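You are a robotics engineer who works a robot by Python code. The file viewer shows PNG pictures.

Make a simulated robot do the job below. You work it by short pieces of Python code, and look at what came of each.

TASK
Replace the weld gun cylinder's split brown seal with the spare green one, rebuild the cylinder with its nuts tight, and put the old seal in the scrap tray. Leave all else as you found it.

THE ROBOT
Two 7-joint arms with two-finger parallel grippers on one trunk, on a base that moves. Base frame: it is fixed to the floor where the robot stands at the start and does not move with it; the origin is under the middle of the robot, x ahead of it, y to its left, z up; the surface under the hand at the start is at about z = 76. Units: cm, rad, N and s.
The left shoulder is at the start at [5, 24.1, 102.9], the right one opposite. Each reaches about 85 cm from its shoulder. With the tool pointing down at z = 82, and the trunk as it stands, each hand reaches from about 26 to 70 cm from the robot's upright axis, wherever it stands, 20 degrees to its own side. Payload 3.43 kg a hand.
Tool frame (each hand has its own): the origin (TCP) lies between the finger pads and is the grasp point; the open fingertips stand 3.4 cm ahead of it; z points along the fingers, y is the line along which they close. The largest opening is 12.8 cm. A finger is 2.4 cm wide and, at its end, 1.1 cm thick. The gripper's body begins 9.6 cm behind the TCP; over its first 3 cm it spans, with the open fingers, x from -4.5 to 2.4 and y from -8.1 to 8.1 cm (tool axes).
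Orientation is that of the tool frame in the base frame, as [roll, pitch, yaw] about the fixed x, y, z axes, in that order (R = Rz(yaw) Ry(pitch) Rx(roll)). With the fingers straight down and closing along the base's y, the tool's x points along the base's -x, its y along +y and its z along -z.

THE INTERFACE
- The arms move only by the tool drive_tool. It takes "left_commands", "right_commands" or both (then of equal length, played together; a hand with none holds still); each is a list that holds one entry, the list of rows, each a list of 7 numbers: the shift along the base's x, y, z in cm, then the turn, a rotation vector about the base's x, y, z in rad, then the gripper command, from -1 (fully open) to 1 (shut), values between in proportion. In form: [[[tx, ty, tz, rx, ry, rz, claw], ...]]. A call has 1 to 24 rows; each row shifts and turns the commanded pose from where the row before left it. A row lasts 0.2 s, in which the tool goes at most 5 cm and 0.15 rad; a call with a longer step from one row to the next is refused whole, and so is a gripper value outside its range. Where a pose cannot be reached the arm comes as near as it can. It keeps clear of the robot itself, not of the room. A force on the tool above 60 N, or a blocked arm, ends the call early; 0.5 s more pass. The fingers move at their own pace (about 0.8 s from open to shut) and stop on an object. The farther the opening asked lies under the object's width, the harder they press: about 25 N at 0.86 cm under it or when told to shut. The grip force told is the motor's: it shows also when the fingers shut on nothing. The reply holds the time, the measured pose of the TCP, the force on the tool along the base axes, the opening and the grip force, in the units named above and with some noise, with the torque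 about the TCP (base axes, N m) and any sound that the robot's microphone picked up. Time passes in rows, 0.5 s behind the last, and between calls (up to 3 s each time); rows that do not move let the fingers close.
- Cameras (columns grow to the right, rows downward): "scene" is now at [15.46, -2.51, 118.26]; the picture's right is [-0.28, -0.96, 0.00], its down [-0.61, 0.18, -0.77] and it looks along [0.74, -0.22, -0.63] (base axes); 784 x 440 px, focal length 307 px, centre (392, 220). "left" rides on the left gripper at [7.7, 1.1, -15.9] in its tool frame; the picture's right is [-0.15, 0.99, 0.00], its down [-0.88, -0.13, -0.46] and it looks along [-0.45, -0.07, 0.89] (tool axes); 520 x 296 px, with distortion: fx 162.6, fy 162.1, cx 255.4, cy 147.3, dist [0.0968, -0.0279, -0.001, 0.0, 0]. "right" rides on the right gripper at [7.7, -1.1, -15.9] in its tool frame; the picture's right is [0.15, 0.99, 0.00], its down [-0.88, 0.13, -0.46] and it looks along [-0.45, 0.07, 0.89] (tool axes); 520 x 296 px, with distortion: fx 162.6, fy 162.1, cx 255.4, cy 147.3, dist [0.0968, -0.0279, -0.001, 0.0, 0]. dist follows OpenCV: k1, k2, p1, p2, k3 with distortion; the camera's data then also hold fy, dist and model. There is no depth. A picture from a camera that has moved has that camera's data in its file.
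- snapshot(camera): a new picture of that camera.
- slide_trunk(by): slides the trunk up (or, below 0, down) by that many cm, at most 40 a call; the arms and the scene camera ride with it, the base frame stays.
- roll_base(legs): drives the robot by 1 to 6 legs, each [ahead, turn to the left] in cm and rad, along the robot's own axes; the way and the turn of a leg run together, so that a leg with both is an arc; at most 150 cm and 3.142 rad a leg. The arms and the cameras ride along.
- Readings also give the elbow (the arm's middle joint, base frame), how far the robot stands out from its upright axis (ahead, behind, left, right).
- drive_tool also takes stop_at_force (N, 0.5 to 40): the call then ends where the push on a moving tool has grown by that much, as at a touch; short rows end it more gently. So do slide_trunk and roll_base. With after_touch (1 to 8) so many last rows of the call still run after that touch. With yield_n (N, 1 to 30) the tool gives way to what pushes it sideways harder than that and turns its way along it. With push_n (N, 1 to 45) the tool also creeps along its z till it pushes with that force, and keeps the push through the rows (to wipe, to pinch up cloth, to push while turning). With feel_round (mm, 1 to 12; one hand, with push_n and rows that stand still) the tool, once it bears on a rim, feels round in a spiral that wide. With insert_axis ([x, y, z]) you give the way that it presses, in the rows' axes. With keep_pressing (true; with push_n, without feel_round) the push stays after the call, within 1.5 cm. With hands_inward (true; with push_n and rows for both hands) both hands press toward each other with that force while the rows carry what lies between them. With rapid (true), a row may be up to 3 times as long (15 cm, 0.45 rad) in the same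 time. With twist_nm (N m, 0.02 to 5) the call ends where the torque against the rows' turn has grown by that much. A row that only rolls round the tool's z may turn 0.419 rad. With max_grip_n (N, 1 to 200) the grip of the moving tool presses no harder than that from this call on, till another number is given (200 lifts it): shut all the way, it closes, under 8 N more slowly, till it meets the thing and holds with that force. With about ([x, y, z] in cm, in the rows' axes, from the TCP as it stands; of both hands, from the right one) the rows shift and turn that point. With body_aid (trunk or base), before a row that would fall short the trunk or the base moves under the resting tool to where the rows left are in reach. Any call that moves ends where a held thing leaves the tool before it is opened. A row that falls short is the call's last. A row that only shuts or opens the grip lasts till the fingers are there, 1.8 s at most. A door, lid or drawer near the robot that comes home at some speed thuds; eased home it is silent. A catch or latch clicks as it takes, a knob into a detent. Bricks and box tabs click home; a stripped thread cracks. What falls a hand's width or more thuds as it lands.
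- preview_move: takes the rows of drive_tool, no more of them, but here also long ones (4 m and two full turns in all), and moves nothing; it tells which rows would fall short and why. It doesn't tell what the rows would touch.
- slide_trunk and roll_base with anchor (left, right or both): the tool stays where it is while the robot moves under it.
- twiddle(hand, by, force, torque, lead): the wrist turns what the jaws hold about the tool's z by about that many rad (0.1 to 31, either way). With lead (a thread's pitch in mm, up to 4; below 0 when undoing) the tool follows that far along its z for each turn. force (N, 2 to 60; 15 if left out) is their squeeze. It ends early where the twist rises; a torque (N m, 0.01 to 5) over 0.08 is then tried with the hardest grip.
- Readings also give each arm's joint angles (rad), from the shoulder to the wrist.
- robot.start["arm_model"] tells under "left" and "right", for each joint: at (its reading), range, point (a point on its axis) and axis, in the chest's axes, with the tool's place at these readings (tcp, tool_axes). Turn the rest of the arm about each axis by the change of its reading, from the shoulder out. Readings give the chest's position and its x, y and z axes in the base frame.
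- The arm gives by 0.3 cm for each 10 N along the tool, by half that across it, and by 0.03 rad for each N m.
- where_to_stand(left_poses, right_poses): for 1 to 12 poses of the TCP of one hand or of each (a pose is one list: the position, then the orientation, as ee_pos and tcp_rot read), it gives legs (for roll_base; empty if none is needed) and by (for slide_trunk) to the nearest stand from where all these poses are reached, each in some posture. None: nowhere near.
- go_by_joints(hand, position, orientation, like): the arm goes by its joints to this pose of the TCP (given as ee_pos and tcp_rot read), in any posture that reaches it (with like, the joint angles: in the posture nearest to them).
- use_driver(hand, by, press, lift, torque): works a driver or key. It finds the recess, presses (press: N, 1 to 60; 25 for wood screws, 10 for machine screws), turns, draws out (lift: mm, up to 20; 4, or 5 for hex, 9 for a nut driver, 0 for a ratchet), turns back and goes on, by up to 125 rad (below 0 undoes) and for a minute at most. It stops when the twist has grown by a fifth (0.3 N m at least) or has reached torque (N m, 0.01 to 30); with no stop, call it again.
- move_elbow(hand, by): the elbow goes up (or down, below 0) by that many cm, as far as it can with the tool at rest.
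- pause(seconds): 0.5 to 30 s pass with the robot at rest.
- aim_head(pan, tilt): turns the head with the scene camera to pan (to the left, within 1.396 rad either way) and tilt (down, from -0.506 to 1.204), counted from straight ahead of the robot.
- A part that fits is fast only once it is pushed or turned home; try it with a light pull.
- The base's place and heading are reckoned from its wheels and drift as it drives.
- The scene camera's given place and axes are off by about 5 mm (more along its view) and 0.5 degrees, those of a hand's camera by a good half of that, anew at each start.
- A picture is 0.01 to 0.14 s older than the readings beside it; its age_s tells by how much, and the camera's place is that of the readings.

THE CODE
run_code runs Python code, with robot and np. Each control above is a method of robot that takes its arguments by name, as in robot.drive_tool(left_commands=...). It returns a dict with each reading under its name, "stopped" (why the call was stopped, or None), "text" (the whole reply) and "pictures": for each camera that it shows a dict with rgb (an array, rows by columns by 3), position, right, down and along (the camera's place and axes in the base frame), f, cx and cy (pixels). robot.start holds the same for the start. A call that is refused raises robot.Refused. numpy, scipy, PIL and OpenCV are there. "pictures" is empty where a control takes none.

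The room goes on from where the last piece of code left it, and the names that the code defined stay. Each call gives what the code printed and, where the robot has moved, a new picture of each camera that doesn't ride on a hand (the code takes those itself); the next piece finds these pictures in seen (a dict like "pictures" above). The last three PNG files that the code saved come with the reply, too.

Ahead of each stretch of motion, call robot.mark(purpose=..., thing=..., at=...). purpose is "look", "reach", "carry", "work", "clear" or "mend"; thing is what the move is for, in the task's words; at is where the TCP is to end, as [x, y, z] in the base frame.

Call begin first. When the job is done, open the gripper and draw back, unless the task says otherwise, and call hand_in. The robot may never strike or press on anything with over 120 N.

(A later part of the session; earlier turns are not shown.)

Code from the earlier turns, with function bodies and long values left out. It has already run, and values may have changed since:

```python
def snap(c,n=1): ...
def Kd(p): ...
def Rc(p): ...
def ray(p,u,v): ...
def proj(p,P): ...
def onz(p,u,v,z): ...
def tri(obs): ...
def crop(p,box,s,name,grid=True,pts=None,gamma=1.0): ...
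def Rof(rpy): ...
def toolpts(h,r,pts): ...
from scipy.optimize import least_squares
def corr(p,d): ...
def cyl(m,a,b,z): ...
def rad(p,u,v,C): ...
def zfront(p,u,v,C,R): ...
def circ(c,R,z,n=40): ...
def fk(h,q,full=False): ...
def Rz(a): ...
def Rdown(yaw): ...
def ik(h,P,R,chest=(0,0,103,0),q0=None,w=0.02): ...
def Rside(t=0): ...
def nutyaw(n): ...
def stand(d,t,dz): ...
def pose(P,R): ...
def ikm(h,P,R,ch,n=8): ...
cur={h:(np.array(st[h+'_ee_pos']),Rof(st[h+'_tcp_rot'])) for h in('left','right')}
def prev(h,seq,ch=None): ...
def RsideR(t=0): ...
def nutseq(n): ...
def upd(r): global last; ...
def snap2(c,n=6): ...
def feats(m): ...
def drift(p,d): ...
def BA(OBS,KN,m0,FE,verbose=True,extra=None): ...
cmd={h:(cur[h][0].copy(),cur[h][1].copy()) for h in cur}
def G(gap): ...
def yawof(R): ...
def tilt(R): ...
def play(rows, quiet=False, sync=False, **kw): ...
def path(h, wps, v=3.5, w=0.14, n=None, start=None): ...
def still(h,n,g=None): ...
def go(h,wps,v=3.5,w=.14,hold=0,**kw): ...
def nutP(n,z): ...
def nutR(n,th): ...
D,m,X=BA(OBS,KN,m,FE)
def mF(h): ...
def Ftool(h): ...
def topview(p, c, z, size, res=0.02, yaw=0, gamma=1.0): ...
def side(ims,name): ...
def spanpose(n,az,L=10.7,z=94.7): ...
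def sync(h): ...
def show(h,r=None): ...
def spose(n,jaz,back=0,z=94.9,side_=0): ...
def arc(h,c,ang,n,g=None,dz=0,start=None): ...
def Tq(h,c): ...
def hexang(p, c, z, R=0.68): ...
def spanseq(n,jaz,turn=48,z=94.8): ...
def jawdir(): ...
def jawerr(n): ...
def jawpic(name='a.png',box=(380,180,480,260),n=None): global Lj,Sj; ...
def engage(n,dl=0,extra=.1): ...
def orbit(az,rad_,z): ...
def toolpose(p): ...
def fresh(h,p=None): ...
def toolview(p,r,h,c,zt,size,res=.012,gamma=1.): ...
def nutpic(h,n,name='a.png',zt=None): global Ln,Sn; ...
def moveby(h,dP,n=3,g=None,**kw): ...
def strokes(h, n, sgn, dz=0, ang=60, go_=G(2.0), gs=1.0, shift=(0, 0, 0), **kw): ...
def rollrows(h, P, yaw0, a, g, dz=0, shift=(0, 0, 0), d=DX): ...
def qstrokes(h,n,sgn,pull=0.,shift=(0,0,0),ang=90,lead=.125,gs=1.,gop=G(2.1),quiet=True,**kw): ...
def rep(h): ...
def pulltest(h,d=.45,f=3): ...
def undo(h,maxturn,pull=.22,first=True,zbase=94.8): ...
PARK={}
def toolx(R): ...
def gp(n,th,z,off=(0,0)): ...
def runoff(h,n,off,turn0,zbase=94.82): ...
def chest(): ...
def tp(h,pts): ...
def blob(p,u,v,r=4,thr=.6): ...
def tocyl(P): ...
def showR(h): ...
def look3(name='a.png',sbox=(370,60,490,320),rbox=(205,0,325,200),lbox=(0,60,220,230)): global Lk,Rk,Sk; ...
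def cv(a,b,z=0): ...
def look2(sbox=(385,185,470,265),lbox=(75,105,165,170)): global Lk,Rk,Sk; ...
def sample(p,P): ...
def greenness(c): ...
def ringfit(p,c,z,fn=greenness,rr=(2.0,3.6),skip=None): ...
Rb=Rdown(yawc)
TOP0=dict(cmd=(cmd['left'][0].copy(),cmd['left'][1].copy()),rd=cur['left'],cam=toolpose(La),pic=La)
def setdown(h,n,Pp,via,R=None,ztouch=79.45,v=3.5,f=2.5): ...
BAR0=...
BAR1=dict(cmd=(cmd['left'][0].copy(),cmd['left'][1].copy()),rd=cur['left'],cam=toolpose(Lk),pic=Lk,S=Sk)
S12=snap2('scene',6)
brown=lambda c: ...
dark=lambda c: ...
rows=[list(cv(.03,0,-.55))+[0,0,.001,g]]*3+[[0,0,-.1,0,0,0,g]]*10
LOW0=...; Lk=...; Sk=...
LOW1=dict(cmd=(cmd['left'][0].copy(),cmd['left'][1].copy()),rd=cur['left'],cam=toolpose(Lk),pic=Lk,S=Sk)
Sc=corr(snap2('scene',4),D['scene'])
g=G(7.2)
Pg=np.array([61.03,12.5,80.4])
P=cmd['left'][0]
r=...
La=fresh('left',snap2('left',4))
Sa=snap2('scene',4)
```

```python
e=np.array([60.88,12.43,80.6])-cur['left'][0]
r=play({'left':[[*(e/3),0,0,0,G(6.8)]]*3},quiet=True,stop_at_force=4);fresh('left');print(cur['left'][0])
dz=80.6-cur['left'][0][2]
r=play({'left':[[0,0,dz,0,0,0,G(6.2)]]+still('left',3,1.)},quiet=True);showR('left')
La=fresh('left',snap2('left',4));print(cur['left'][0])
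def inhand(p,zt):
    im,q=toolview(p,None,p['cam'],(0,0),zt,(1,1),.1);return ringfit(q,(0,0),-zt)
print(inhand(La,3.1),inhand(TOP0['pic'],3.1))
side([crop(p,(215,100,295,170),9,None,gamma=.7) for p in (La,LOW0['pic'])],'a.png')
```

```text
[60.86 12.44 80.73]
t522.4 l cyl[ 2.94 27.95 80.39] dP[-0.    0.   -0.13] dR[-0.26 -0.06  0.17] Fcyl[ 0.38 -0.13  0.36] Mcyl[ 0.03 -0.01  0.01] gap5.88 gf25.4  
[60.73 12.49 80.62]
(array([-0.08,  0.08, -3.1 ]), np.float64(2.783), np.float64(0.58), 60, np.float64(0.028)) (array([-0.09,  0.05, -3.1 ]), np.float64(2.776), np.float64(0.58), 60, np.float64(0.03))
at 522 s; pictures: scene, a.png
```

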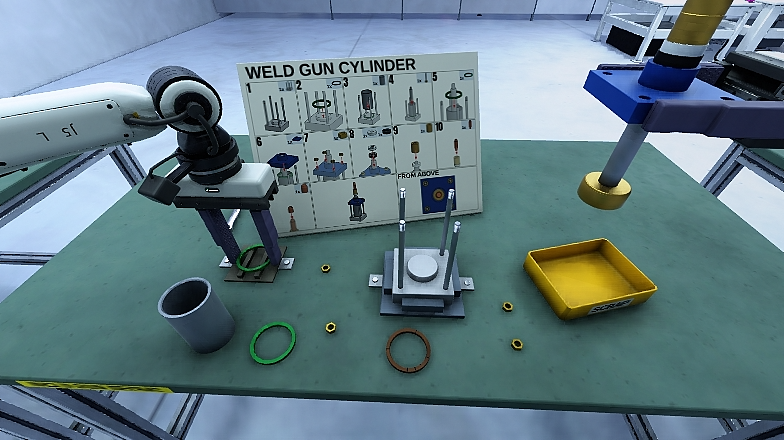

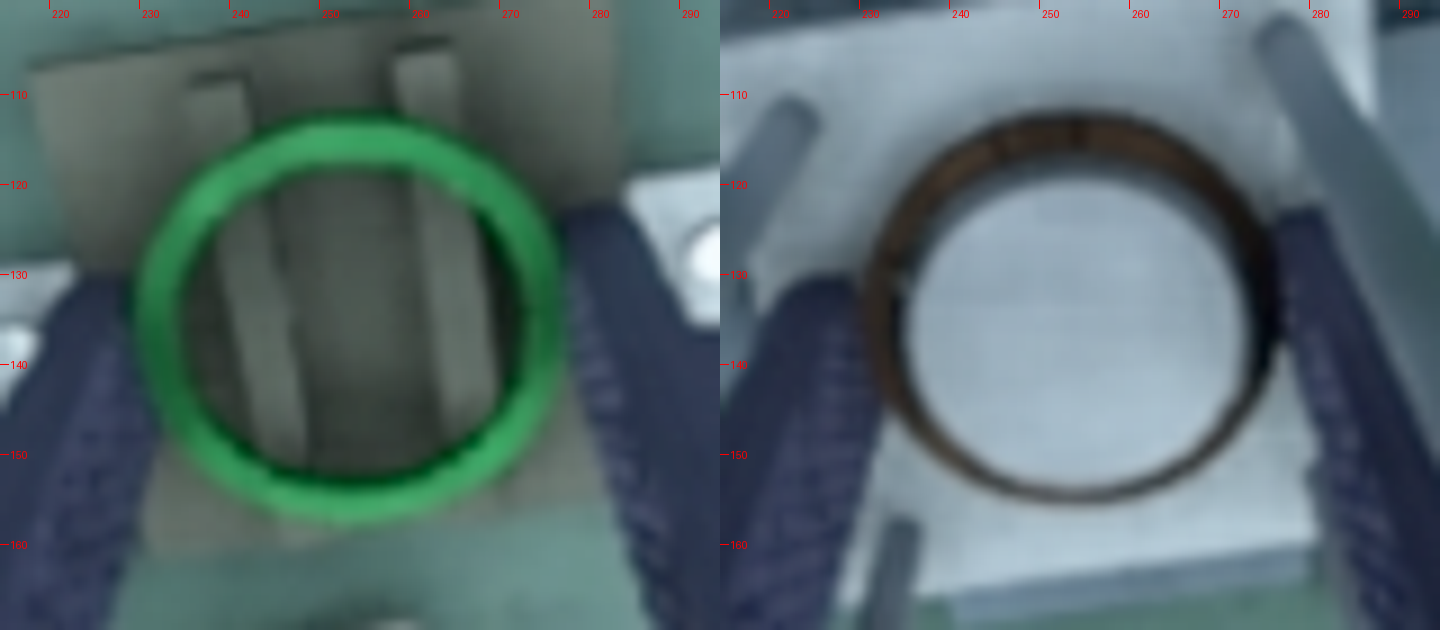

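```python
robot.mark(purpose='carry',thing='spare green seal',at=[float(x) for x in cyl(m,0,0,82.8)])
P=cmd['left'][0]
r=go('left',[(P+[0,0,2.5],Rb,1.),(cyl(m,2,21,92),Rb,1.),(cyl(m,.5,9,97.4),Rb,1.),(cyl(m,0,2,97.5),Rb,1.),(cyl(m,0,0,96.3),Rb,1.),(cyl(m,0,0,91),Rb,1.),(cyl(m,-.03,0.03,84.6),Rb,1.)],v=3,quiet=True);showR('left')
La=fresh('left',snap2('left',5));Sa=snap2('scene',5);print(tocyl(cur['left'][0]),tocyl(LOW1['cam'][0]))
def discfit(p,c,z,R0,sign=1,arcs=None):
    # edge of a bright disc
    c=np.array(c[:2],float);g_=p['rgb'].astype(float).mean(2)
    for it in range(3):
        r=np.arange(R0-.3,R0+.3,.02);pts=[]
        for a in np.radians(arcs if arcs is not None else np.arange(0,360,6))+m['psi']:
            v=sample(p,np.c_[c[0]+r*np.cos(a),c[1]+r*np.sin(a),np.full(len(r),z)]).mean(1);dv=-sign*np.gradient(np.convolve(v,np.ones(5)/5,'same'))[3:-3]
            w=np.clip(dv-.6*dv.max(),0,None)
            if dv.max()>.3: pts.append(c+(w*r[3:-3]).sum()/w.sum()*np.array([np.cos(a),np.sin(a)]))
        pts=np.array(pts);s=least_squares(lambda x:np.hypot(*(pts-x[:2]).T)-x[2],[*c,R0],loss='soft_l1',f_scale=.03);c=s.x[:2]
    return np.r_[c,z],round(s.x[2],3),len(pts),round(np.std(s.fun),3)
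zr=cur['left'][0][2]-3.0
a=ringfit(corr(La,D['left']),cyl(m,0,0,0),zr);b_=ringfit(corr(Sa,D['scene']),cyl(m,0,0,0),zr);print('ring',tocyl(a[0]),a[1:],tocyl(b_[0]),b_[1:])
for z in (80.3,80.5):
    a=discfit(corr(LOW0['pic'],D['left']),cyl(m,0,0,0),z,2.3);b_=discfit(corr(S12,D['scene']),cyl(m,0,0,0),z,2.3);print('spigot',tocyl(a[0]),a[1:],tocyl(b_[0]),b_[1:])
side([crop(p,(215,100,295,170),9,None,gamma=.8) for p in (La,LOW1['pic'])],'a.png')
side([crop(p,(390,235,455,295),11,None,gamma=.8) for p in (Sa,LOW1['S'])],'b.png')
```

```text
t526.5 l cyl[-0.11 -0.09 84.37] dP[-0.08 -0.12 -0.23] dR[-0.21  0.11  0.17] Fcyl[0.01 1.24 0.7 ] Mcyl[ 0.01 -0.01  0.04] gap5.88 gf24.5  
[-0.16  0.1  84.55] [ 0.25 -0.02 84.64]
ring [-0.13  0.02 81.55] (np.float64(2.76), np.float64(0.55), 60, np.float64(0.033)) [-0.09 -0.14 81.55] (np.float64(2.76), np.float64(0.54), 60, np.float64(0.049))
spigot [-0.   0.1 80.3] (np.float64(2.321), 60, np.float64(0.014)) [-0.01 -0.04 80.3 ] (np.float64(2.294), 60, np.float64(0.047))
spigot [-0.09  0.11 80.5 ] (np.float64(2.296), 60, np.float64(0.014)) [-0.17 -0.02 80.5 ] (np.float64(2.282), 60, np.float64(0.047))
at 526 s; pictures: scene, a.png, b.png
```

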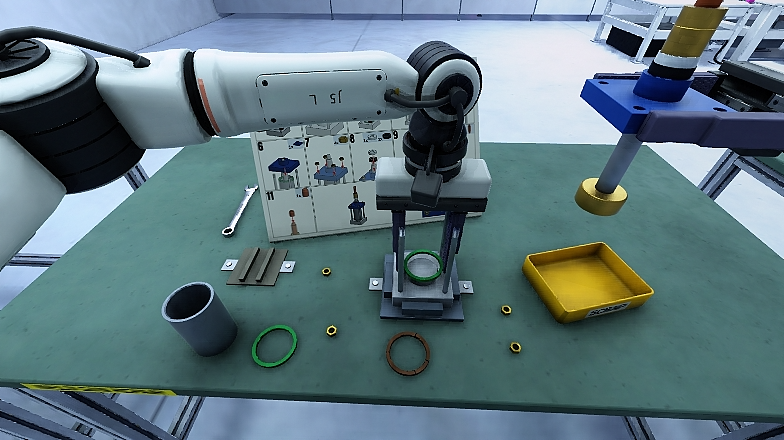

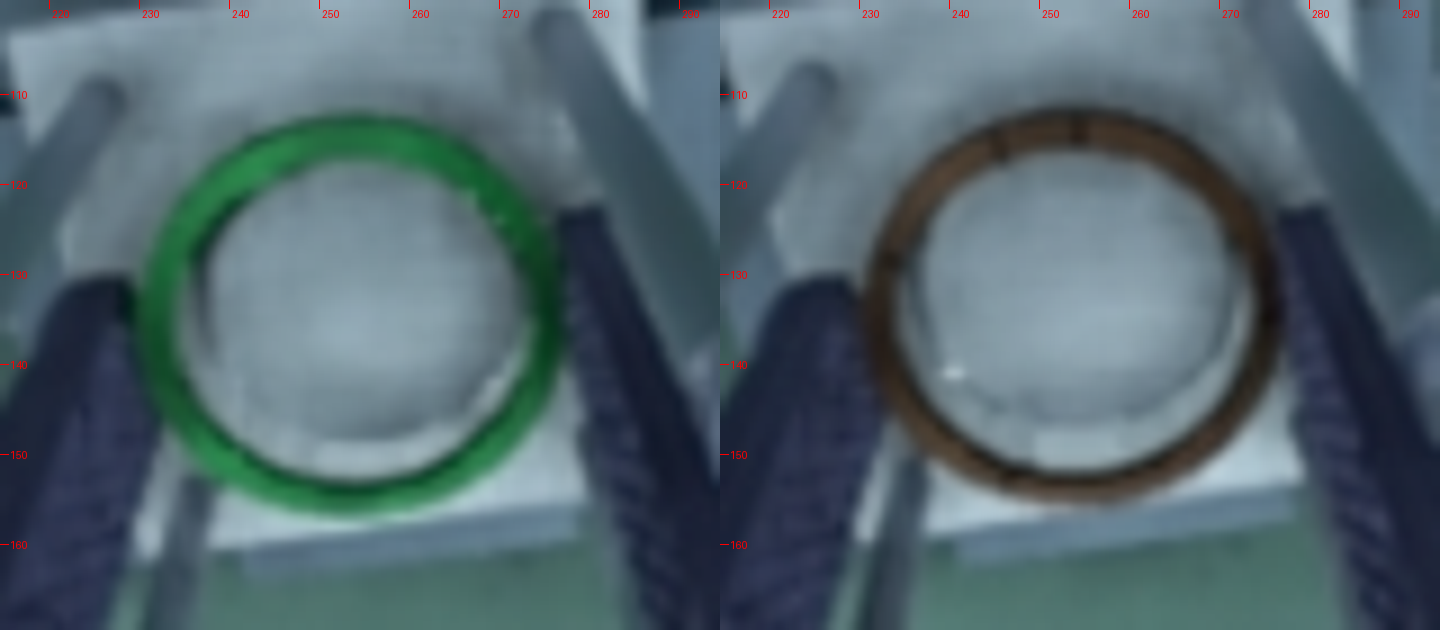

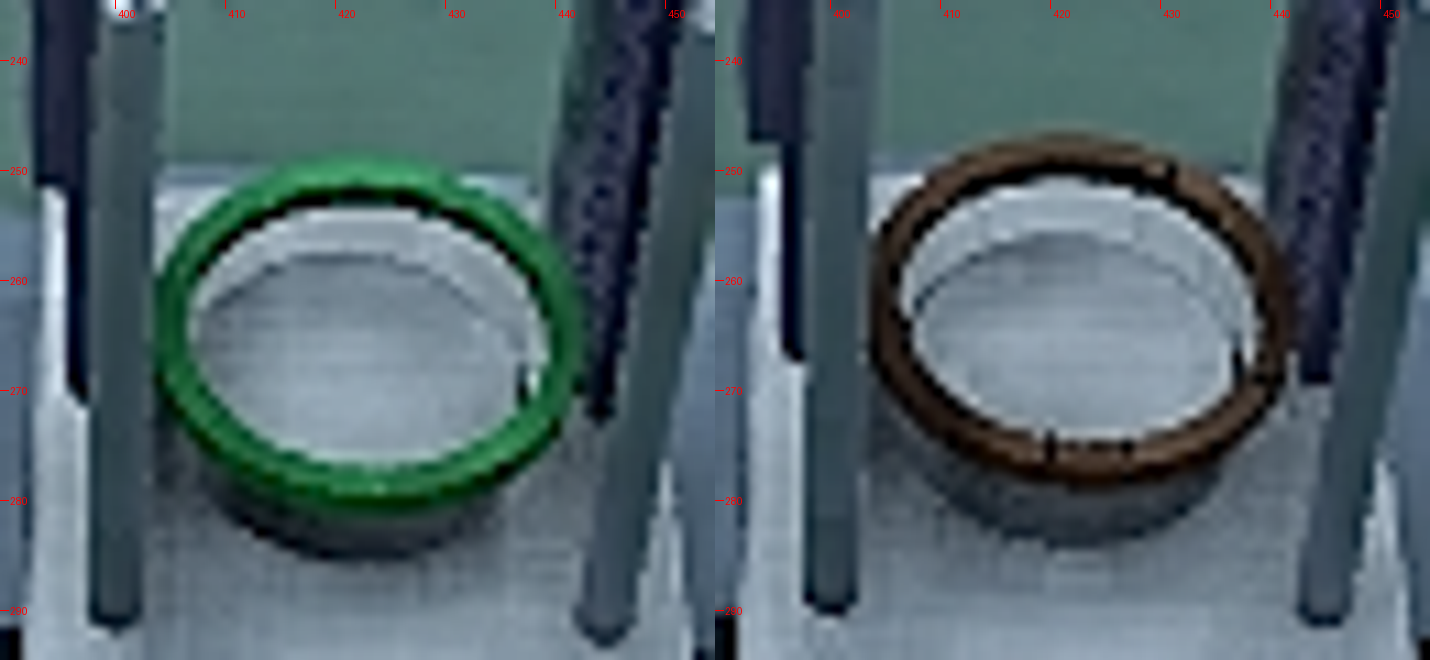

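```python
rows=[list(cv(.055,.045,-.2))+[0,0,0,1.]]*2+[[0,0,-.15,0,0,0,1.]]*11
r=play({'left':rows},quiet=True,stop_at_force=3);showR('left')
La=fresh('left',snap2('left',4));Sa=snap2('scene',4);print(tocyl(cur['left'][0]))
side([crop(La,(215,100,295,170),9,None,gamma=.8),crop(Sa,(390,240,455,300),11,None,gamma=.8)],'a.png')
```

```text
t529.1 l cyl[ 0.1   0.1  83.05] dP[0. 0. 0.] dR[0. 0. 0.] Fcyl[-0.9  0.3 -1.9] Mcyl[-0.01 -0.    0.02] gap5.88 gf24.8 stopped in row 11 (left hand): the force on the tool changed by as much as was a 
[ 0.09  0.08 83.33]
at 529 s; pictures: scene, a.png
```

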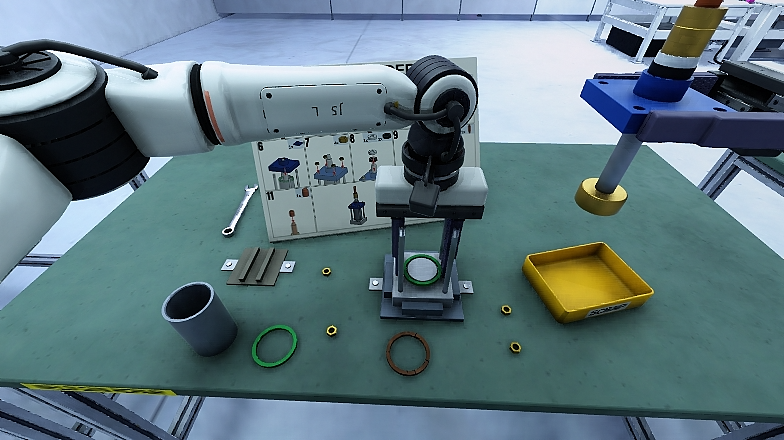

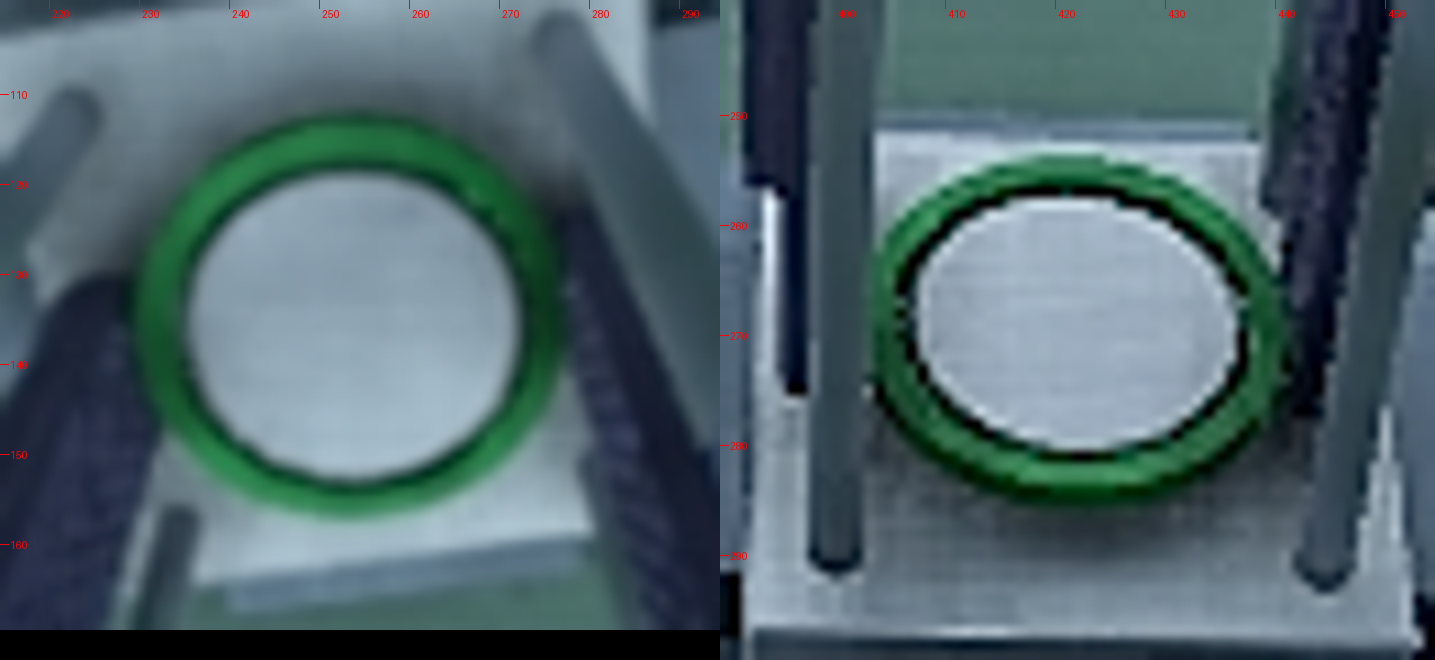

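```python
robot.mark(purpose='work',thing='spare green seal',at=[float(x) for x in cyl(m,0,0,82.7)])
r=play({'left':[[0,0,-.12,0,0,0,1.]]*8+still('left',2)},quiet=True,stop_at_force=14);showR('left')
La=fresh('left',snap2('left',4));Sa=snap2('scene',4);print(tocyl(cur['left'][0]))
side([crop(La,(215,100,295,170),8,None,gamma=.8),crop(Sa,(390,240,455,300),8,None,gamma=.8),crop(LOW0['S'],(390,240,455,300),8,None,gamma=.8)],'a.png')
```

```text
t531.2 l cyl[ 0.    0.05 82.84] dP[-0.1  -0.06  0.75] dR[ 0.11 -0.06  0.17] Fcyl[-1.58 -1.66 12.82] Mcyl[0.2  0.04 0.01] gap5.88 gf25.0  
[-0.08  0.17 82.92]
at 531 s; pictures: scene, a.png
```

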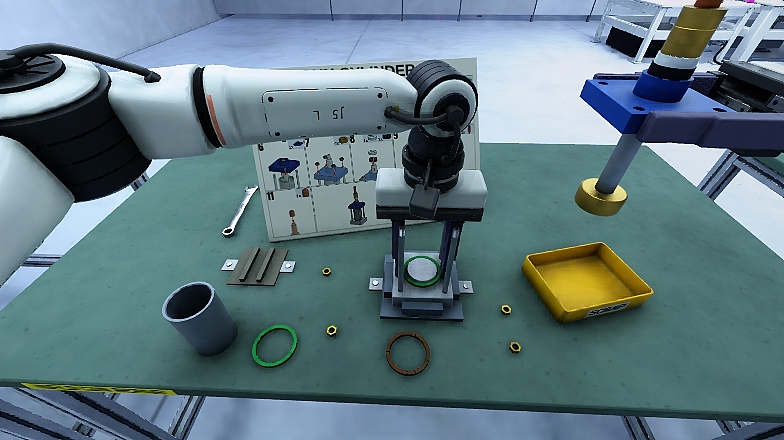

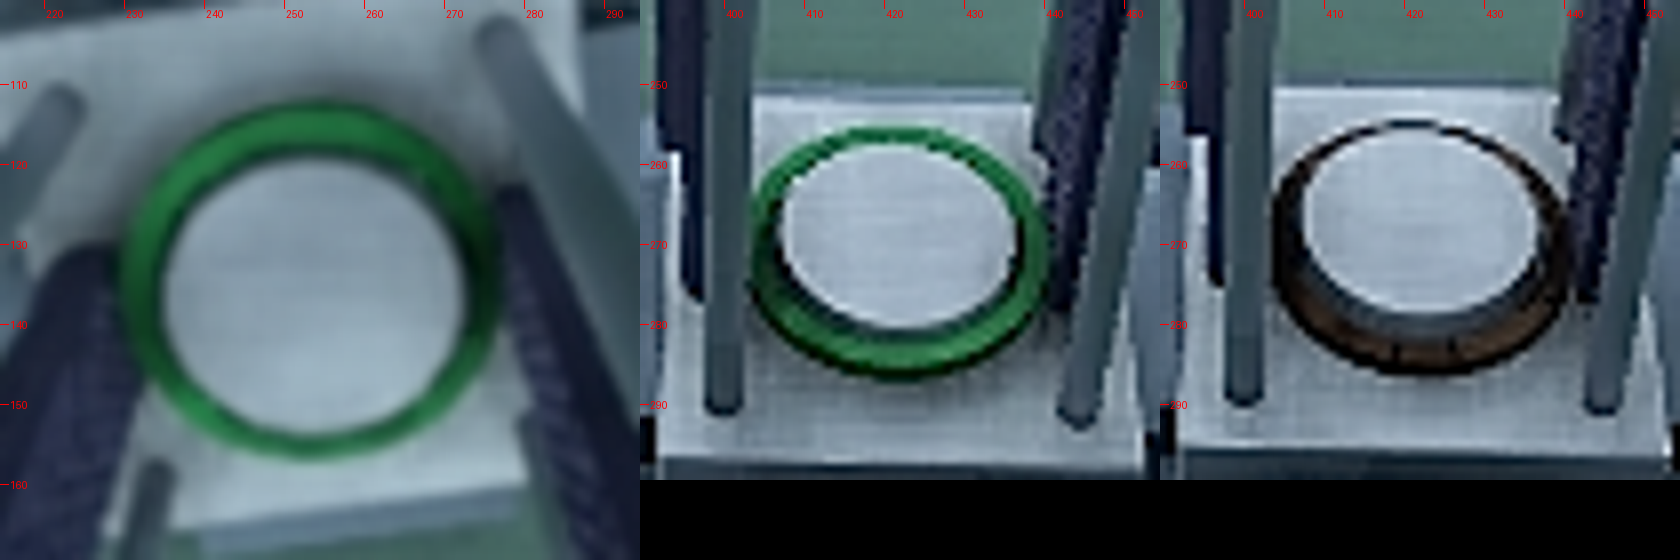

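```python
r=play({'left':[[0,0,.3,0,0,0,1.],[0,0,.25,0,0,0,1.],[0,0,0,0,0,0,G(6.7)],[0,0,.4,0,0,0,G(6.7)],[0,0,.5,0,0,0,G(6.7)]]},quiet=True);showR('left')
La=fresh('left',snap2('left',4));Sa=snap2('scene',6);print(tocyl(cur['left'][0]))
def colprof(p,u,v0,v1): return [tuple(int(x) for x in p['rgb'][v,u-1:u+2].mean(0)) for v in range(v0,v1)]
side([topview(corr(p,D['scene']),cyl(m,0,0,0),80.3,(8,7),.012,m['psi'],.8) for p in (Sa,S12)],'a.png')
```

```text
t532.8 l cyl[ 0.18  0.07 83.65] dP[ 0.08 -0.03  0.11] dR[0.11 0.06 0.17] Fcyl[-0.1  -0.44  0.2 ] Mcyl[-0.01  0.03 -0.02] gap6.66 gf0.0  
[ 0.17  0.17 83.75]
at 533 s; pictures: scene, a.png
```

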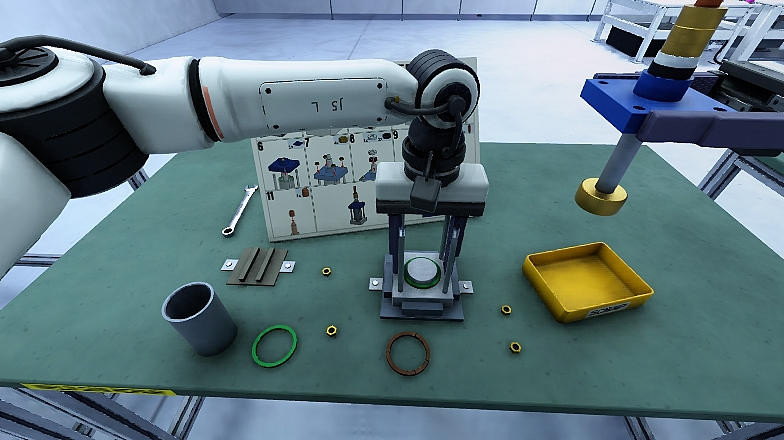

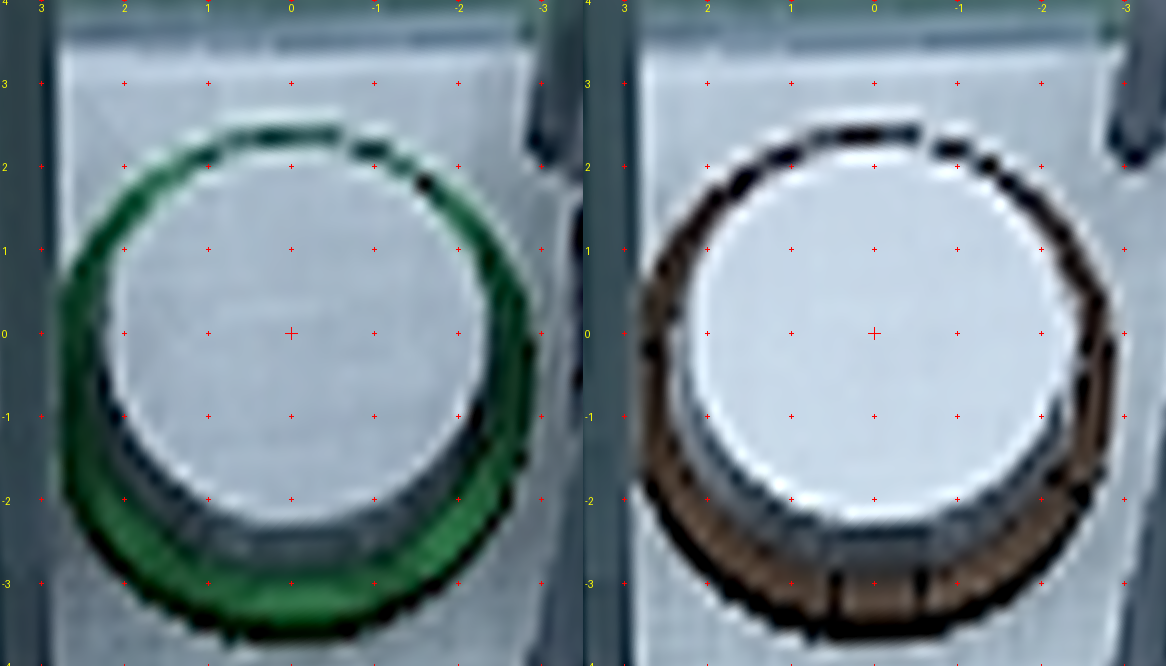

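```python
g=G(7.3);Pb=PARK['barrel']['pose'][0];print(tocyl(Pb))
robot.mark(purpose='reach',thing='barrel',at=[float(x) for x in Pb])
r=go('left',[(cyl(m,0,0.2,86),Rb,g),(cyl(m,0,10,88.5),Rb,g),(cyl(m,-4,21,90.8),Rb,g),(np.r_[Pb[:2],90.3]+cv(.5,-.7),Rb,g),(np.r_[Pb[:2],88.0],Rb,g)],v=3,quiet=True);showR('left')
La=fresh('left',snap2('left',4));print(tocyl(cur['left'][0]))
topview(corr(La,D['left']),Pb,84.9,(9,10),.012,m['psi']).save('a.png')
```

```text
[-9.94 29.5  83.71]
t535.9 l cyl[-9.87 29.39 88.18] dP[ 0.06 -0.1   0.18] dR[ 0.03 -0.4   0.17] Fcyl[ 0.53 -0.49  1.1 ] Mcyl[ 0.   -0.01  0.03] gap7.25 gf0.1  
[-10.09  29.55  88.41]
at 536 s; pictures: scene, a.png
```

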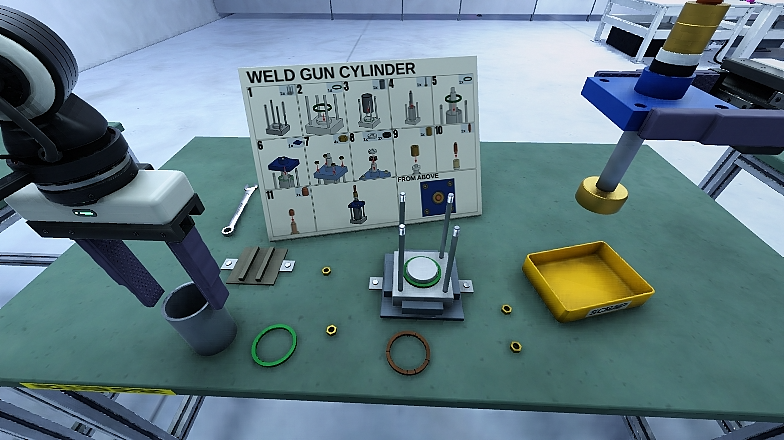

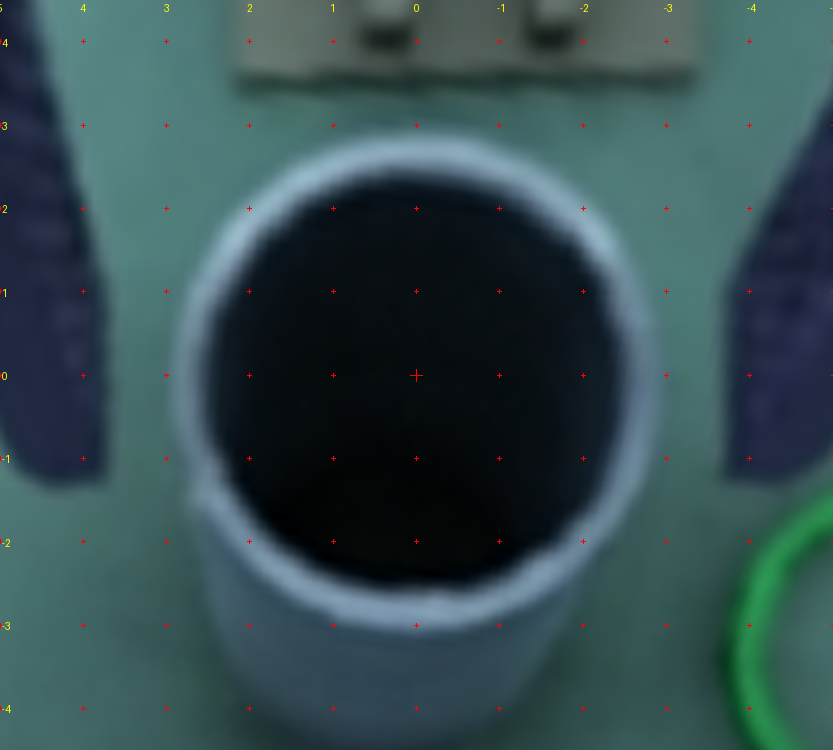

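```python
e=Pb+cv(-.1,0,0)-cur['left'][0]
r=go('left',[(cmd['left'][0]+e,Rb,G(6.6))],v=2,quiet=True,stop_at_force=5)
r=play({'left':[[0,0,0,0,0,0,G(6.1)]]+still('left',2,1.)},quiet=True);showR('left')
La=fresh('left',snap2('left',3));print(tocyl(cur['left'][0]))
robot.mark(purpose='carry',thing='barrel',at=[float(x) for x in cyl(m,0,0,87.5)])
P=cmd['left'][0]
r=go('left',[(P+[0,0,3],Rb,1.),(cyl(m,-8,25,95),Rb,1.),(cyl(m,-3,11,101.2),Rb,1.),(cyl(m,-.4,2.5,101.7),Rb,1.),(cyl(m,0,0.05,100.6),Rb,1.),(cyl(m,0,0.05,95),Rb,1.),(cyl(m,0,0.05,89.0),Rb,1.)],v=3,quiet=True);showR('left')
La=fresh('left',snap2('left',5));Sa=snap2('scene',5);print(tocyl(cur['left'][0]),tocyl(BAR1['cam'][0]),tilt(cur['left'][1]),tilt(BAR0['cam'][1]))
bright=lambda c:c.mean(-1)
for p,zz in((La,cur['left'][0][2]+1.15),(BAR0['pic'],88.8),(Sa,cur['left'][0][2]+1.15),(BAR0['S'],88.8)):
    a=discfit(corr(p,D[p['cam']]),cyl(m,0,0,0),zz,2.5,-1);print(p['cam'],tocyl(a[0]),a[1:])
side([crop(p,(215,90,295,180),9,None,gamma=.8) for p in (La,BAR1['pic'])],'a.png')
side([crop(p,(390,195,460,300),9,None,gamma=.8) for p in (Sa,BAR1['S'])],'b.png')
```

```text
t539.5 l cyl[-9.83 29.45 83.37] dP[0.06 0.   0.07] dR[0.15 0.   0.23] Fcyl[-0.28  0.17  0.77] Mcyl[-0.01 -0.01 -0.05] gap5.76 gf25.0  
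[-9.92 29.58 83.58]
t544.3 l cyl[ 0.04  0.15 89.06] dP[0.04 0.1  0.06] dR[ 0.15 -0.23  0.17] Fcyl[-0.05 -0.63 -1.3 ] Mcyl[-0.01 -0.01 -0.01] gap5.76 gf24.9  
[ 0.13  0.23 89.33] [-0.03  0.2  89.48] [0.2  0.04] [-0.17 -0.14]
left [ 0.18  0.18 90.48] (np.float64(2.595), 60, np.float64(0.067))
left [ 0.02  0.14 88.8 ] (np.float64(2.547), 60, np.float64(0.045))
scene [ 0.11  0.06 90.48] (np.float64(2.556), 60, np.float64(0.066))
scene [-0.08  0.03 88.8 ] (np.float64(2.527), 60, np.float64(0.063))
at 544 s; pictures: scene, a.png, b.png
```

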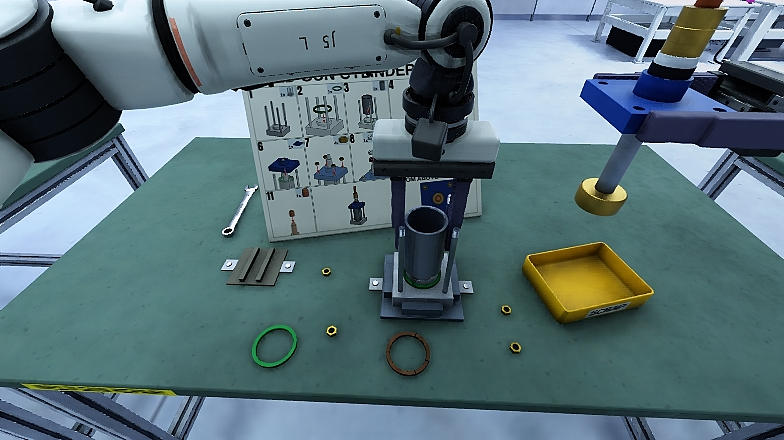

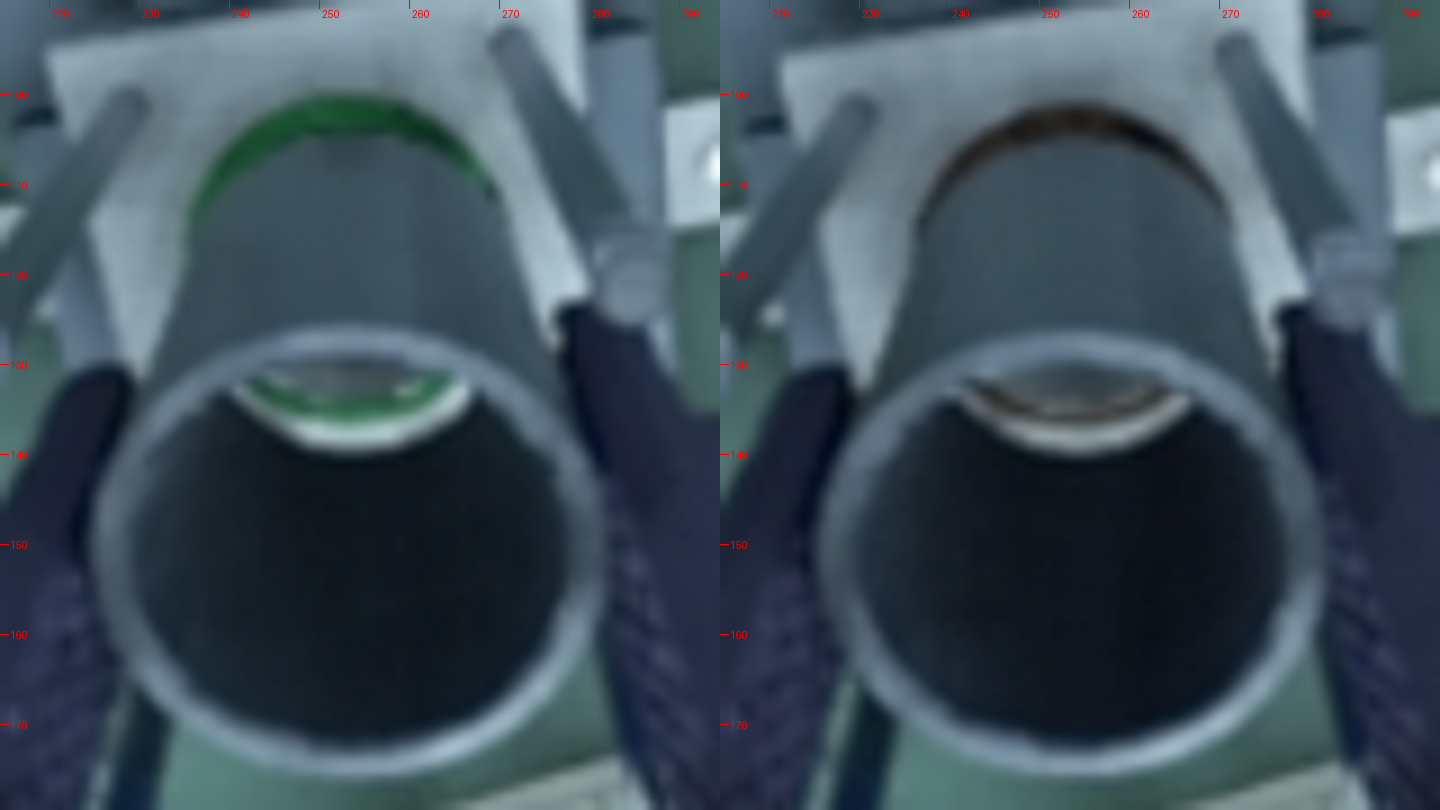

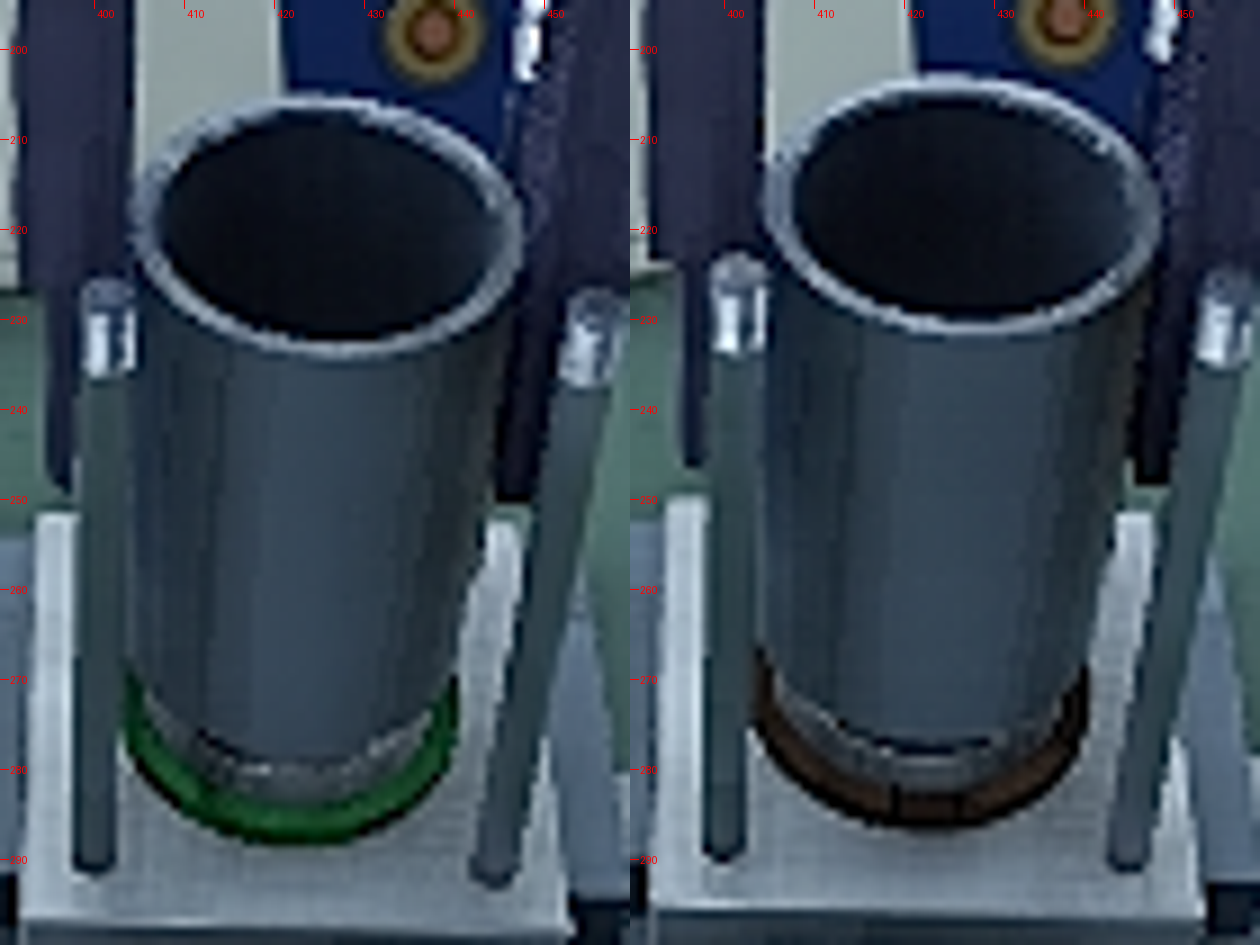

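```python
rows=[list(cv(-.075,-.03,-.25))+[0,0,0,1.]]*2+[[0,0,-.13,0,0,0,1.]]*13
r=play({'left':rows},quiet=True,stop_at_force=5);showR('left')
La=fresh('left',snap2('left',4));Sa=snap2('scene',4);print(tocyl(cur['left'][0]),tocyl(BAR0['cam'][0]))
side([topview(corr(p,D['scene']),cyl(m,5,0,0),80.3,(20,8),.02,m['psi'],.8) for p in (Sa,BAR0['S'])],'a.png')
```

```text
t547.8 l cyl[ 0.01  0.02 87.23] dP[0. 0. 0.] dR[0. 0. 0.] Fcyl[ 2.24  0.96 -0.9 ] Mcyl[ 0.02 -0.1   0.  ] gap5.76 gf25.1 stopped in row 15 (left hand): the force on the tool changed by as much as was a 
[-0.05  0.09 87.52] [-0.12  0.17 87.7 ]
at 548 s; pictures: scene, a.png
```

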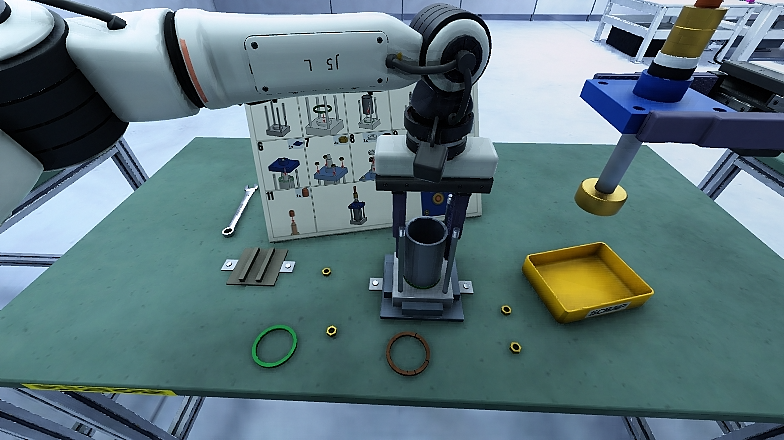

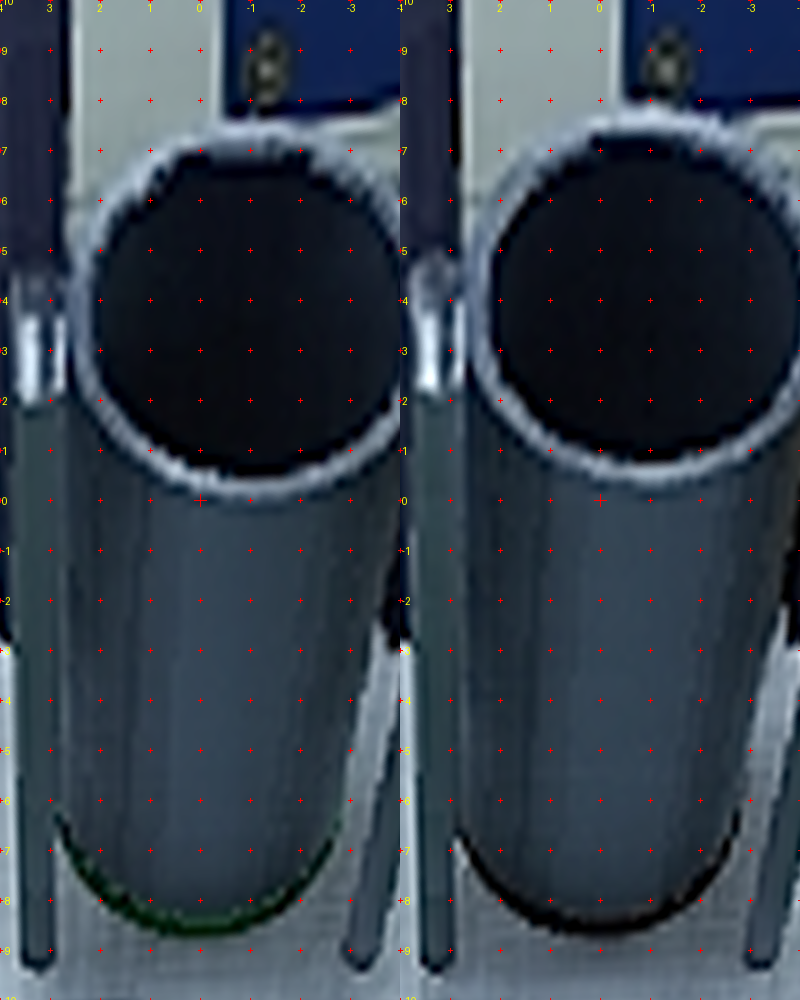

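```python
robot.mark(purpose='work',thing='barrel',at=[float(x) for x in cyl(m,0,0,87.3)])
r=play({'left':[list(cv(.04,.02,-.15))+[0,0,0,1.]]*2+[[0,0,-.15,0,0,0,1.]]*1+still('left',2)},quiet=True,stop_at_force=12);showR('left');print(tocyl(toolpose(snap2('left',1))[0]))
robot.mark(purpose='clear',thing='barrel',at=[float(x) for x in cyl(m,0,0,93.5)])
g=G(7.2);back=max(0,cur['left'][0][2]-cmd['left'][0][2]-.1)
r=play({'left':[[0,0,back,0,0,0,1.],[0,0,0,0,0,0,g]]},quiet=True)
Pt_=PARK['top']['pose'][0]
robot.mark(purpose='reach',thing='upper seal',at=[float(x) for x in Pt_])
r=go('left',[(cyl(m,0,0.05,91),Rb,g),(cyl(m,0,1,93.8),Rb,g),(cyl(m,0,9,94),Rb,g),(cyl(m,-7,18,89),Rb,g),(np.r_[Pt_[:2],83.5],Rb,g),(np.r_[Pt_[:2],81],Rb,g)],v=3,quiet=True);showR('left')
La=fresh('left',snap2('left',4));Sa=snap2('scene',6);S13=Sa;print(tocyl(cur['left'][0]))
a=ringfit(corr(La,D['left']),Pt_,76.45);print('seal',tocyl(a[0]),a[1:])
b_=discfit(corr(Sa,D['scene']),cyl(m,0,0,0),88.8,2.5,-1);print('rim',tocyl(b_[0]),b_[1:])
side([topview(corr(p,D['scene']),cyl(m,5,0,0),80.3,(20,10),.02,m['psi'],.8) for p in (Sa,BAR0['S'])],'a.png')
```

```text
t549.0 l cyl[ 0.04  0.03 87.32] dP[-0.05 -0.03  0.54] dR[-0.06  0.46 -0.06] Fcyl[2.29 1.42 6.28] Mcyl[-0.    0.05  0.01] gap5.76 gf24.8  
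[ 0.05  0.14 87.5 ]
t553.1 l cyl[-11.17  20.56  81.09] dP[-0.08 -0.03  0.09] dR[-0.38  0.34 -0.23] Fcyl[0.46 0.22 0.3 ] Mcyl[0.01 0.01 0.01] gap7.17 gf0.1  
[-11.32  20.68  81.24]
seal [-11.15  20.5   76.45] (np.float64(2.742), np.float64(0.58), 60, np.float64(0.008))
rim [-0.13  0.01 88.8 ] (np.float64(2.516), 60, np.float64(0.05))
at 553 s; pictures: scene, a.png
```

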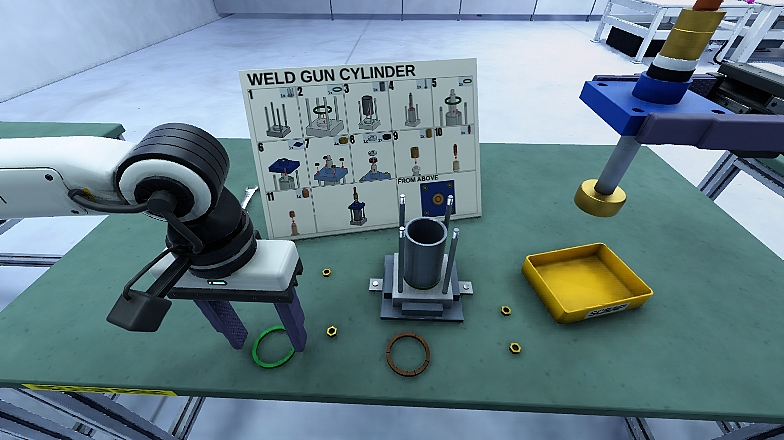

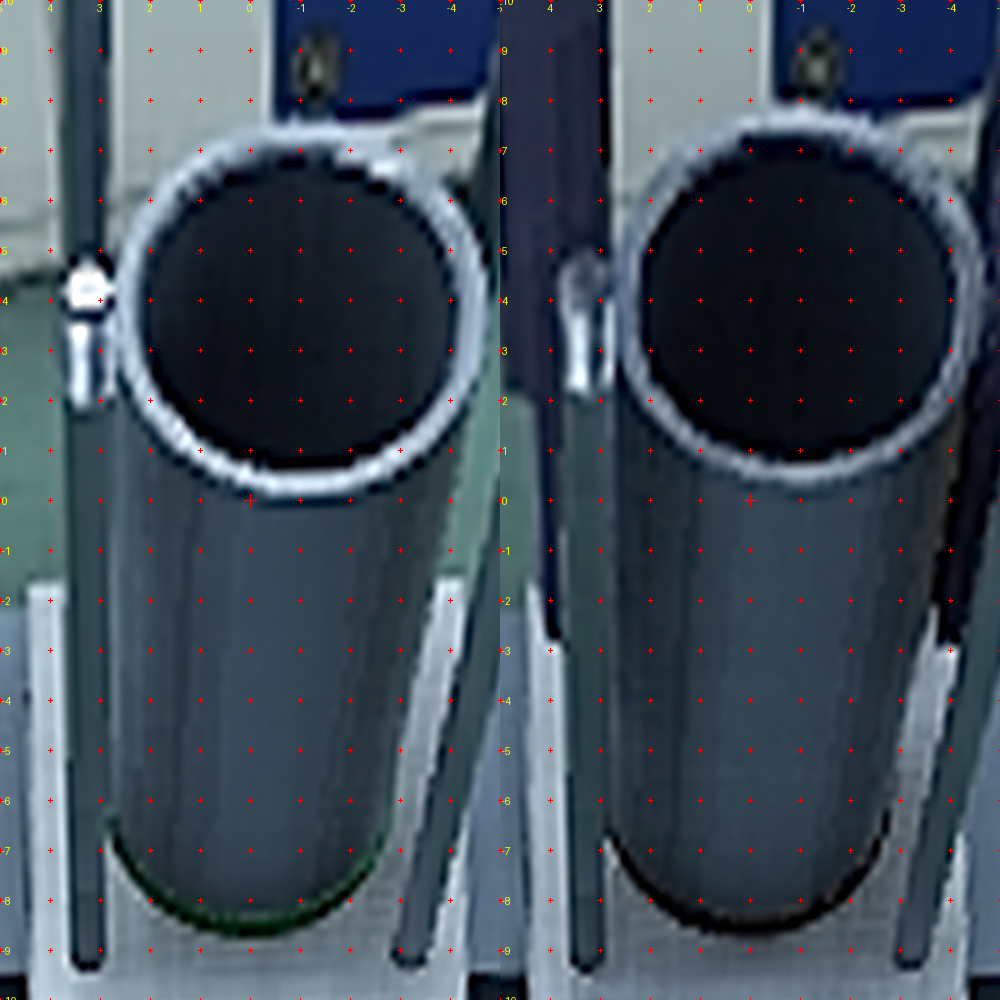

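```python
g=G(6.8)
rows=[list(cv(.05,-.04,-.42))+[0,0,0,g]]*3+[[0,0,-.1,0,0,0,g]]*9
r=play({'left':rows},quiet=True,stop_at_force=3);showR('left')
r=play({'left':[[0,0,.04,0,0,0,G(6.2)]]+still('left',2,1.)},quiet=True);showR('left')
La=fresh('left',snap2('left',3));print(tocyl(cur['left'][0]),inhand(La,3.1))
robot.mark(purpose='carry',thing='upper seal',at=[float(x) for x in cyl(m,0,0,92.2)])
P=cmd['left'][0]
r=go('left',[(P+[0,0,2.5],Rb,1.),(cyl(m,-8,17,91),Rb,1.),(cyl(m,-2.5,8,97.3),Rb,1.),(cyl(m,-.2,1.5,97.5),Rb,1.),(cyl(m,0,0.05,96.2),Rb,1.),(cyl(m,0,0.05,92.9),Rb,1.)],v=3,quiet=True);showR('left')
La=fresh('left',snap2('left',5));Sa=snap2('scene',5);print(tocyl(cur['left'][0]),tocyl(TOP0['cam'][0]),inhand(La,3.1))
zr=cur['left'][0][2]-3.02
a=ringfit(corr(La,D['left']),cyl(m,0,0,0),zr);b_=ringfit(corr(Sa,D['scene']),cyl(m,0,0,0),zr);print('ring',tocyl(a[0]),a[1:],tocyl(b_[0]),b_[1:])
side([crop(La,(215,100,295,170),9,None,gamma=.8),crop(Sa,(395,195,460,255),11,None,gamma=.8)],'a.png')
```

```text
t555.6 l cyl[-11.15  20.31  79.43] dP[0. 0. 0.] dR[0. 0. 0.] Fcyl[-0.75  0.13  1.  ] Mcyl[0.08 0.03 0.01] gap6.76 gf0.0 stopped in row 10 (left hand): the force on the tool changed by as much as was a 
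t557.0 l cyl[-11.15  20.3   79.45] dP[-0.01 -0.01 -0.02] dR[0.24 0.11 0.11] Fcyl[-0.17 -0.36  0.04] Mcyl[-0.   -0.04 -0.01] gap5.86 gf24.6  
[-11.13  20.47  79.58] (array([-0.06,  0.04, -3.1 ]), np.float64(2.743), np.float64(0.56), 60, np.float64(0.035))
t560.2 l cyl[ 0.14  0.1  92.74] dP[ 0.14  0.05 -0.16] dR[-0.03  0.23 -0.11] Fcyl[-0.39  0.32  0.4 ] Mcyl[ 0.02 -0.03  0.02] gap5.78 gf23.4  
[ 0.19  0.14 92.89] [ 0.03  0.1  92.28] (array([-0.05,  0.03, -3.1 ]), np.float64(2.736), np.float64(0.58), 60, np.float64(0.037))
ring [ 0.19  0.12 89.87] (np.float64(2.722), np.float64(0.58), 60, np.float64(0.035)) [-0.01  0.07 89.87] (np.float64(2.733), np.float64(0.56), 60, np.float64(0.055))
at 560 s; pictures: scene, a.png
```

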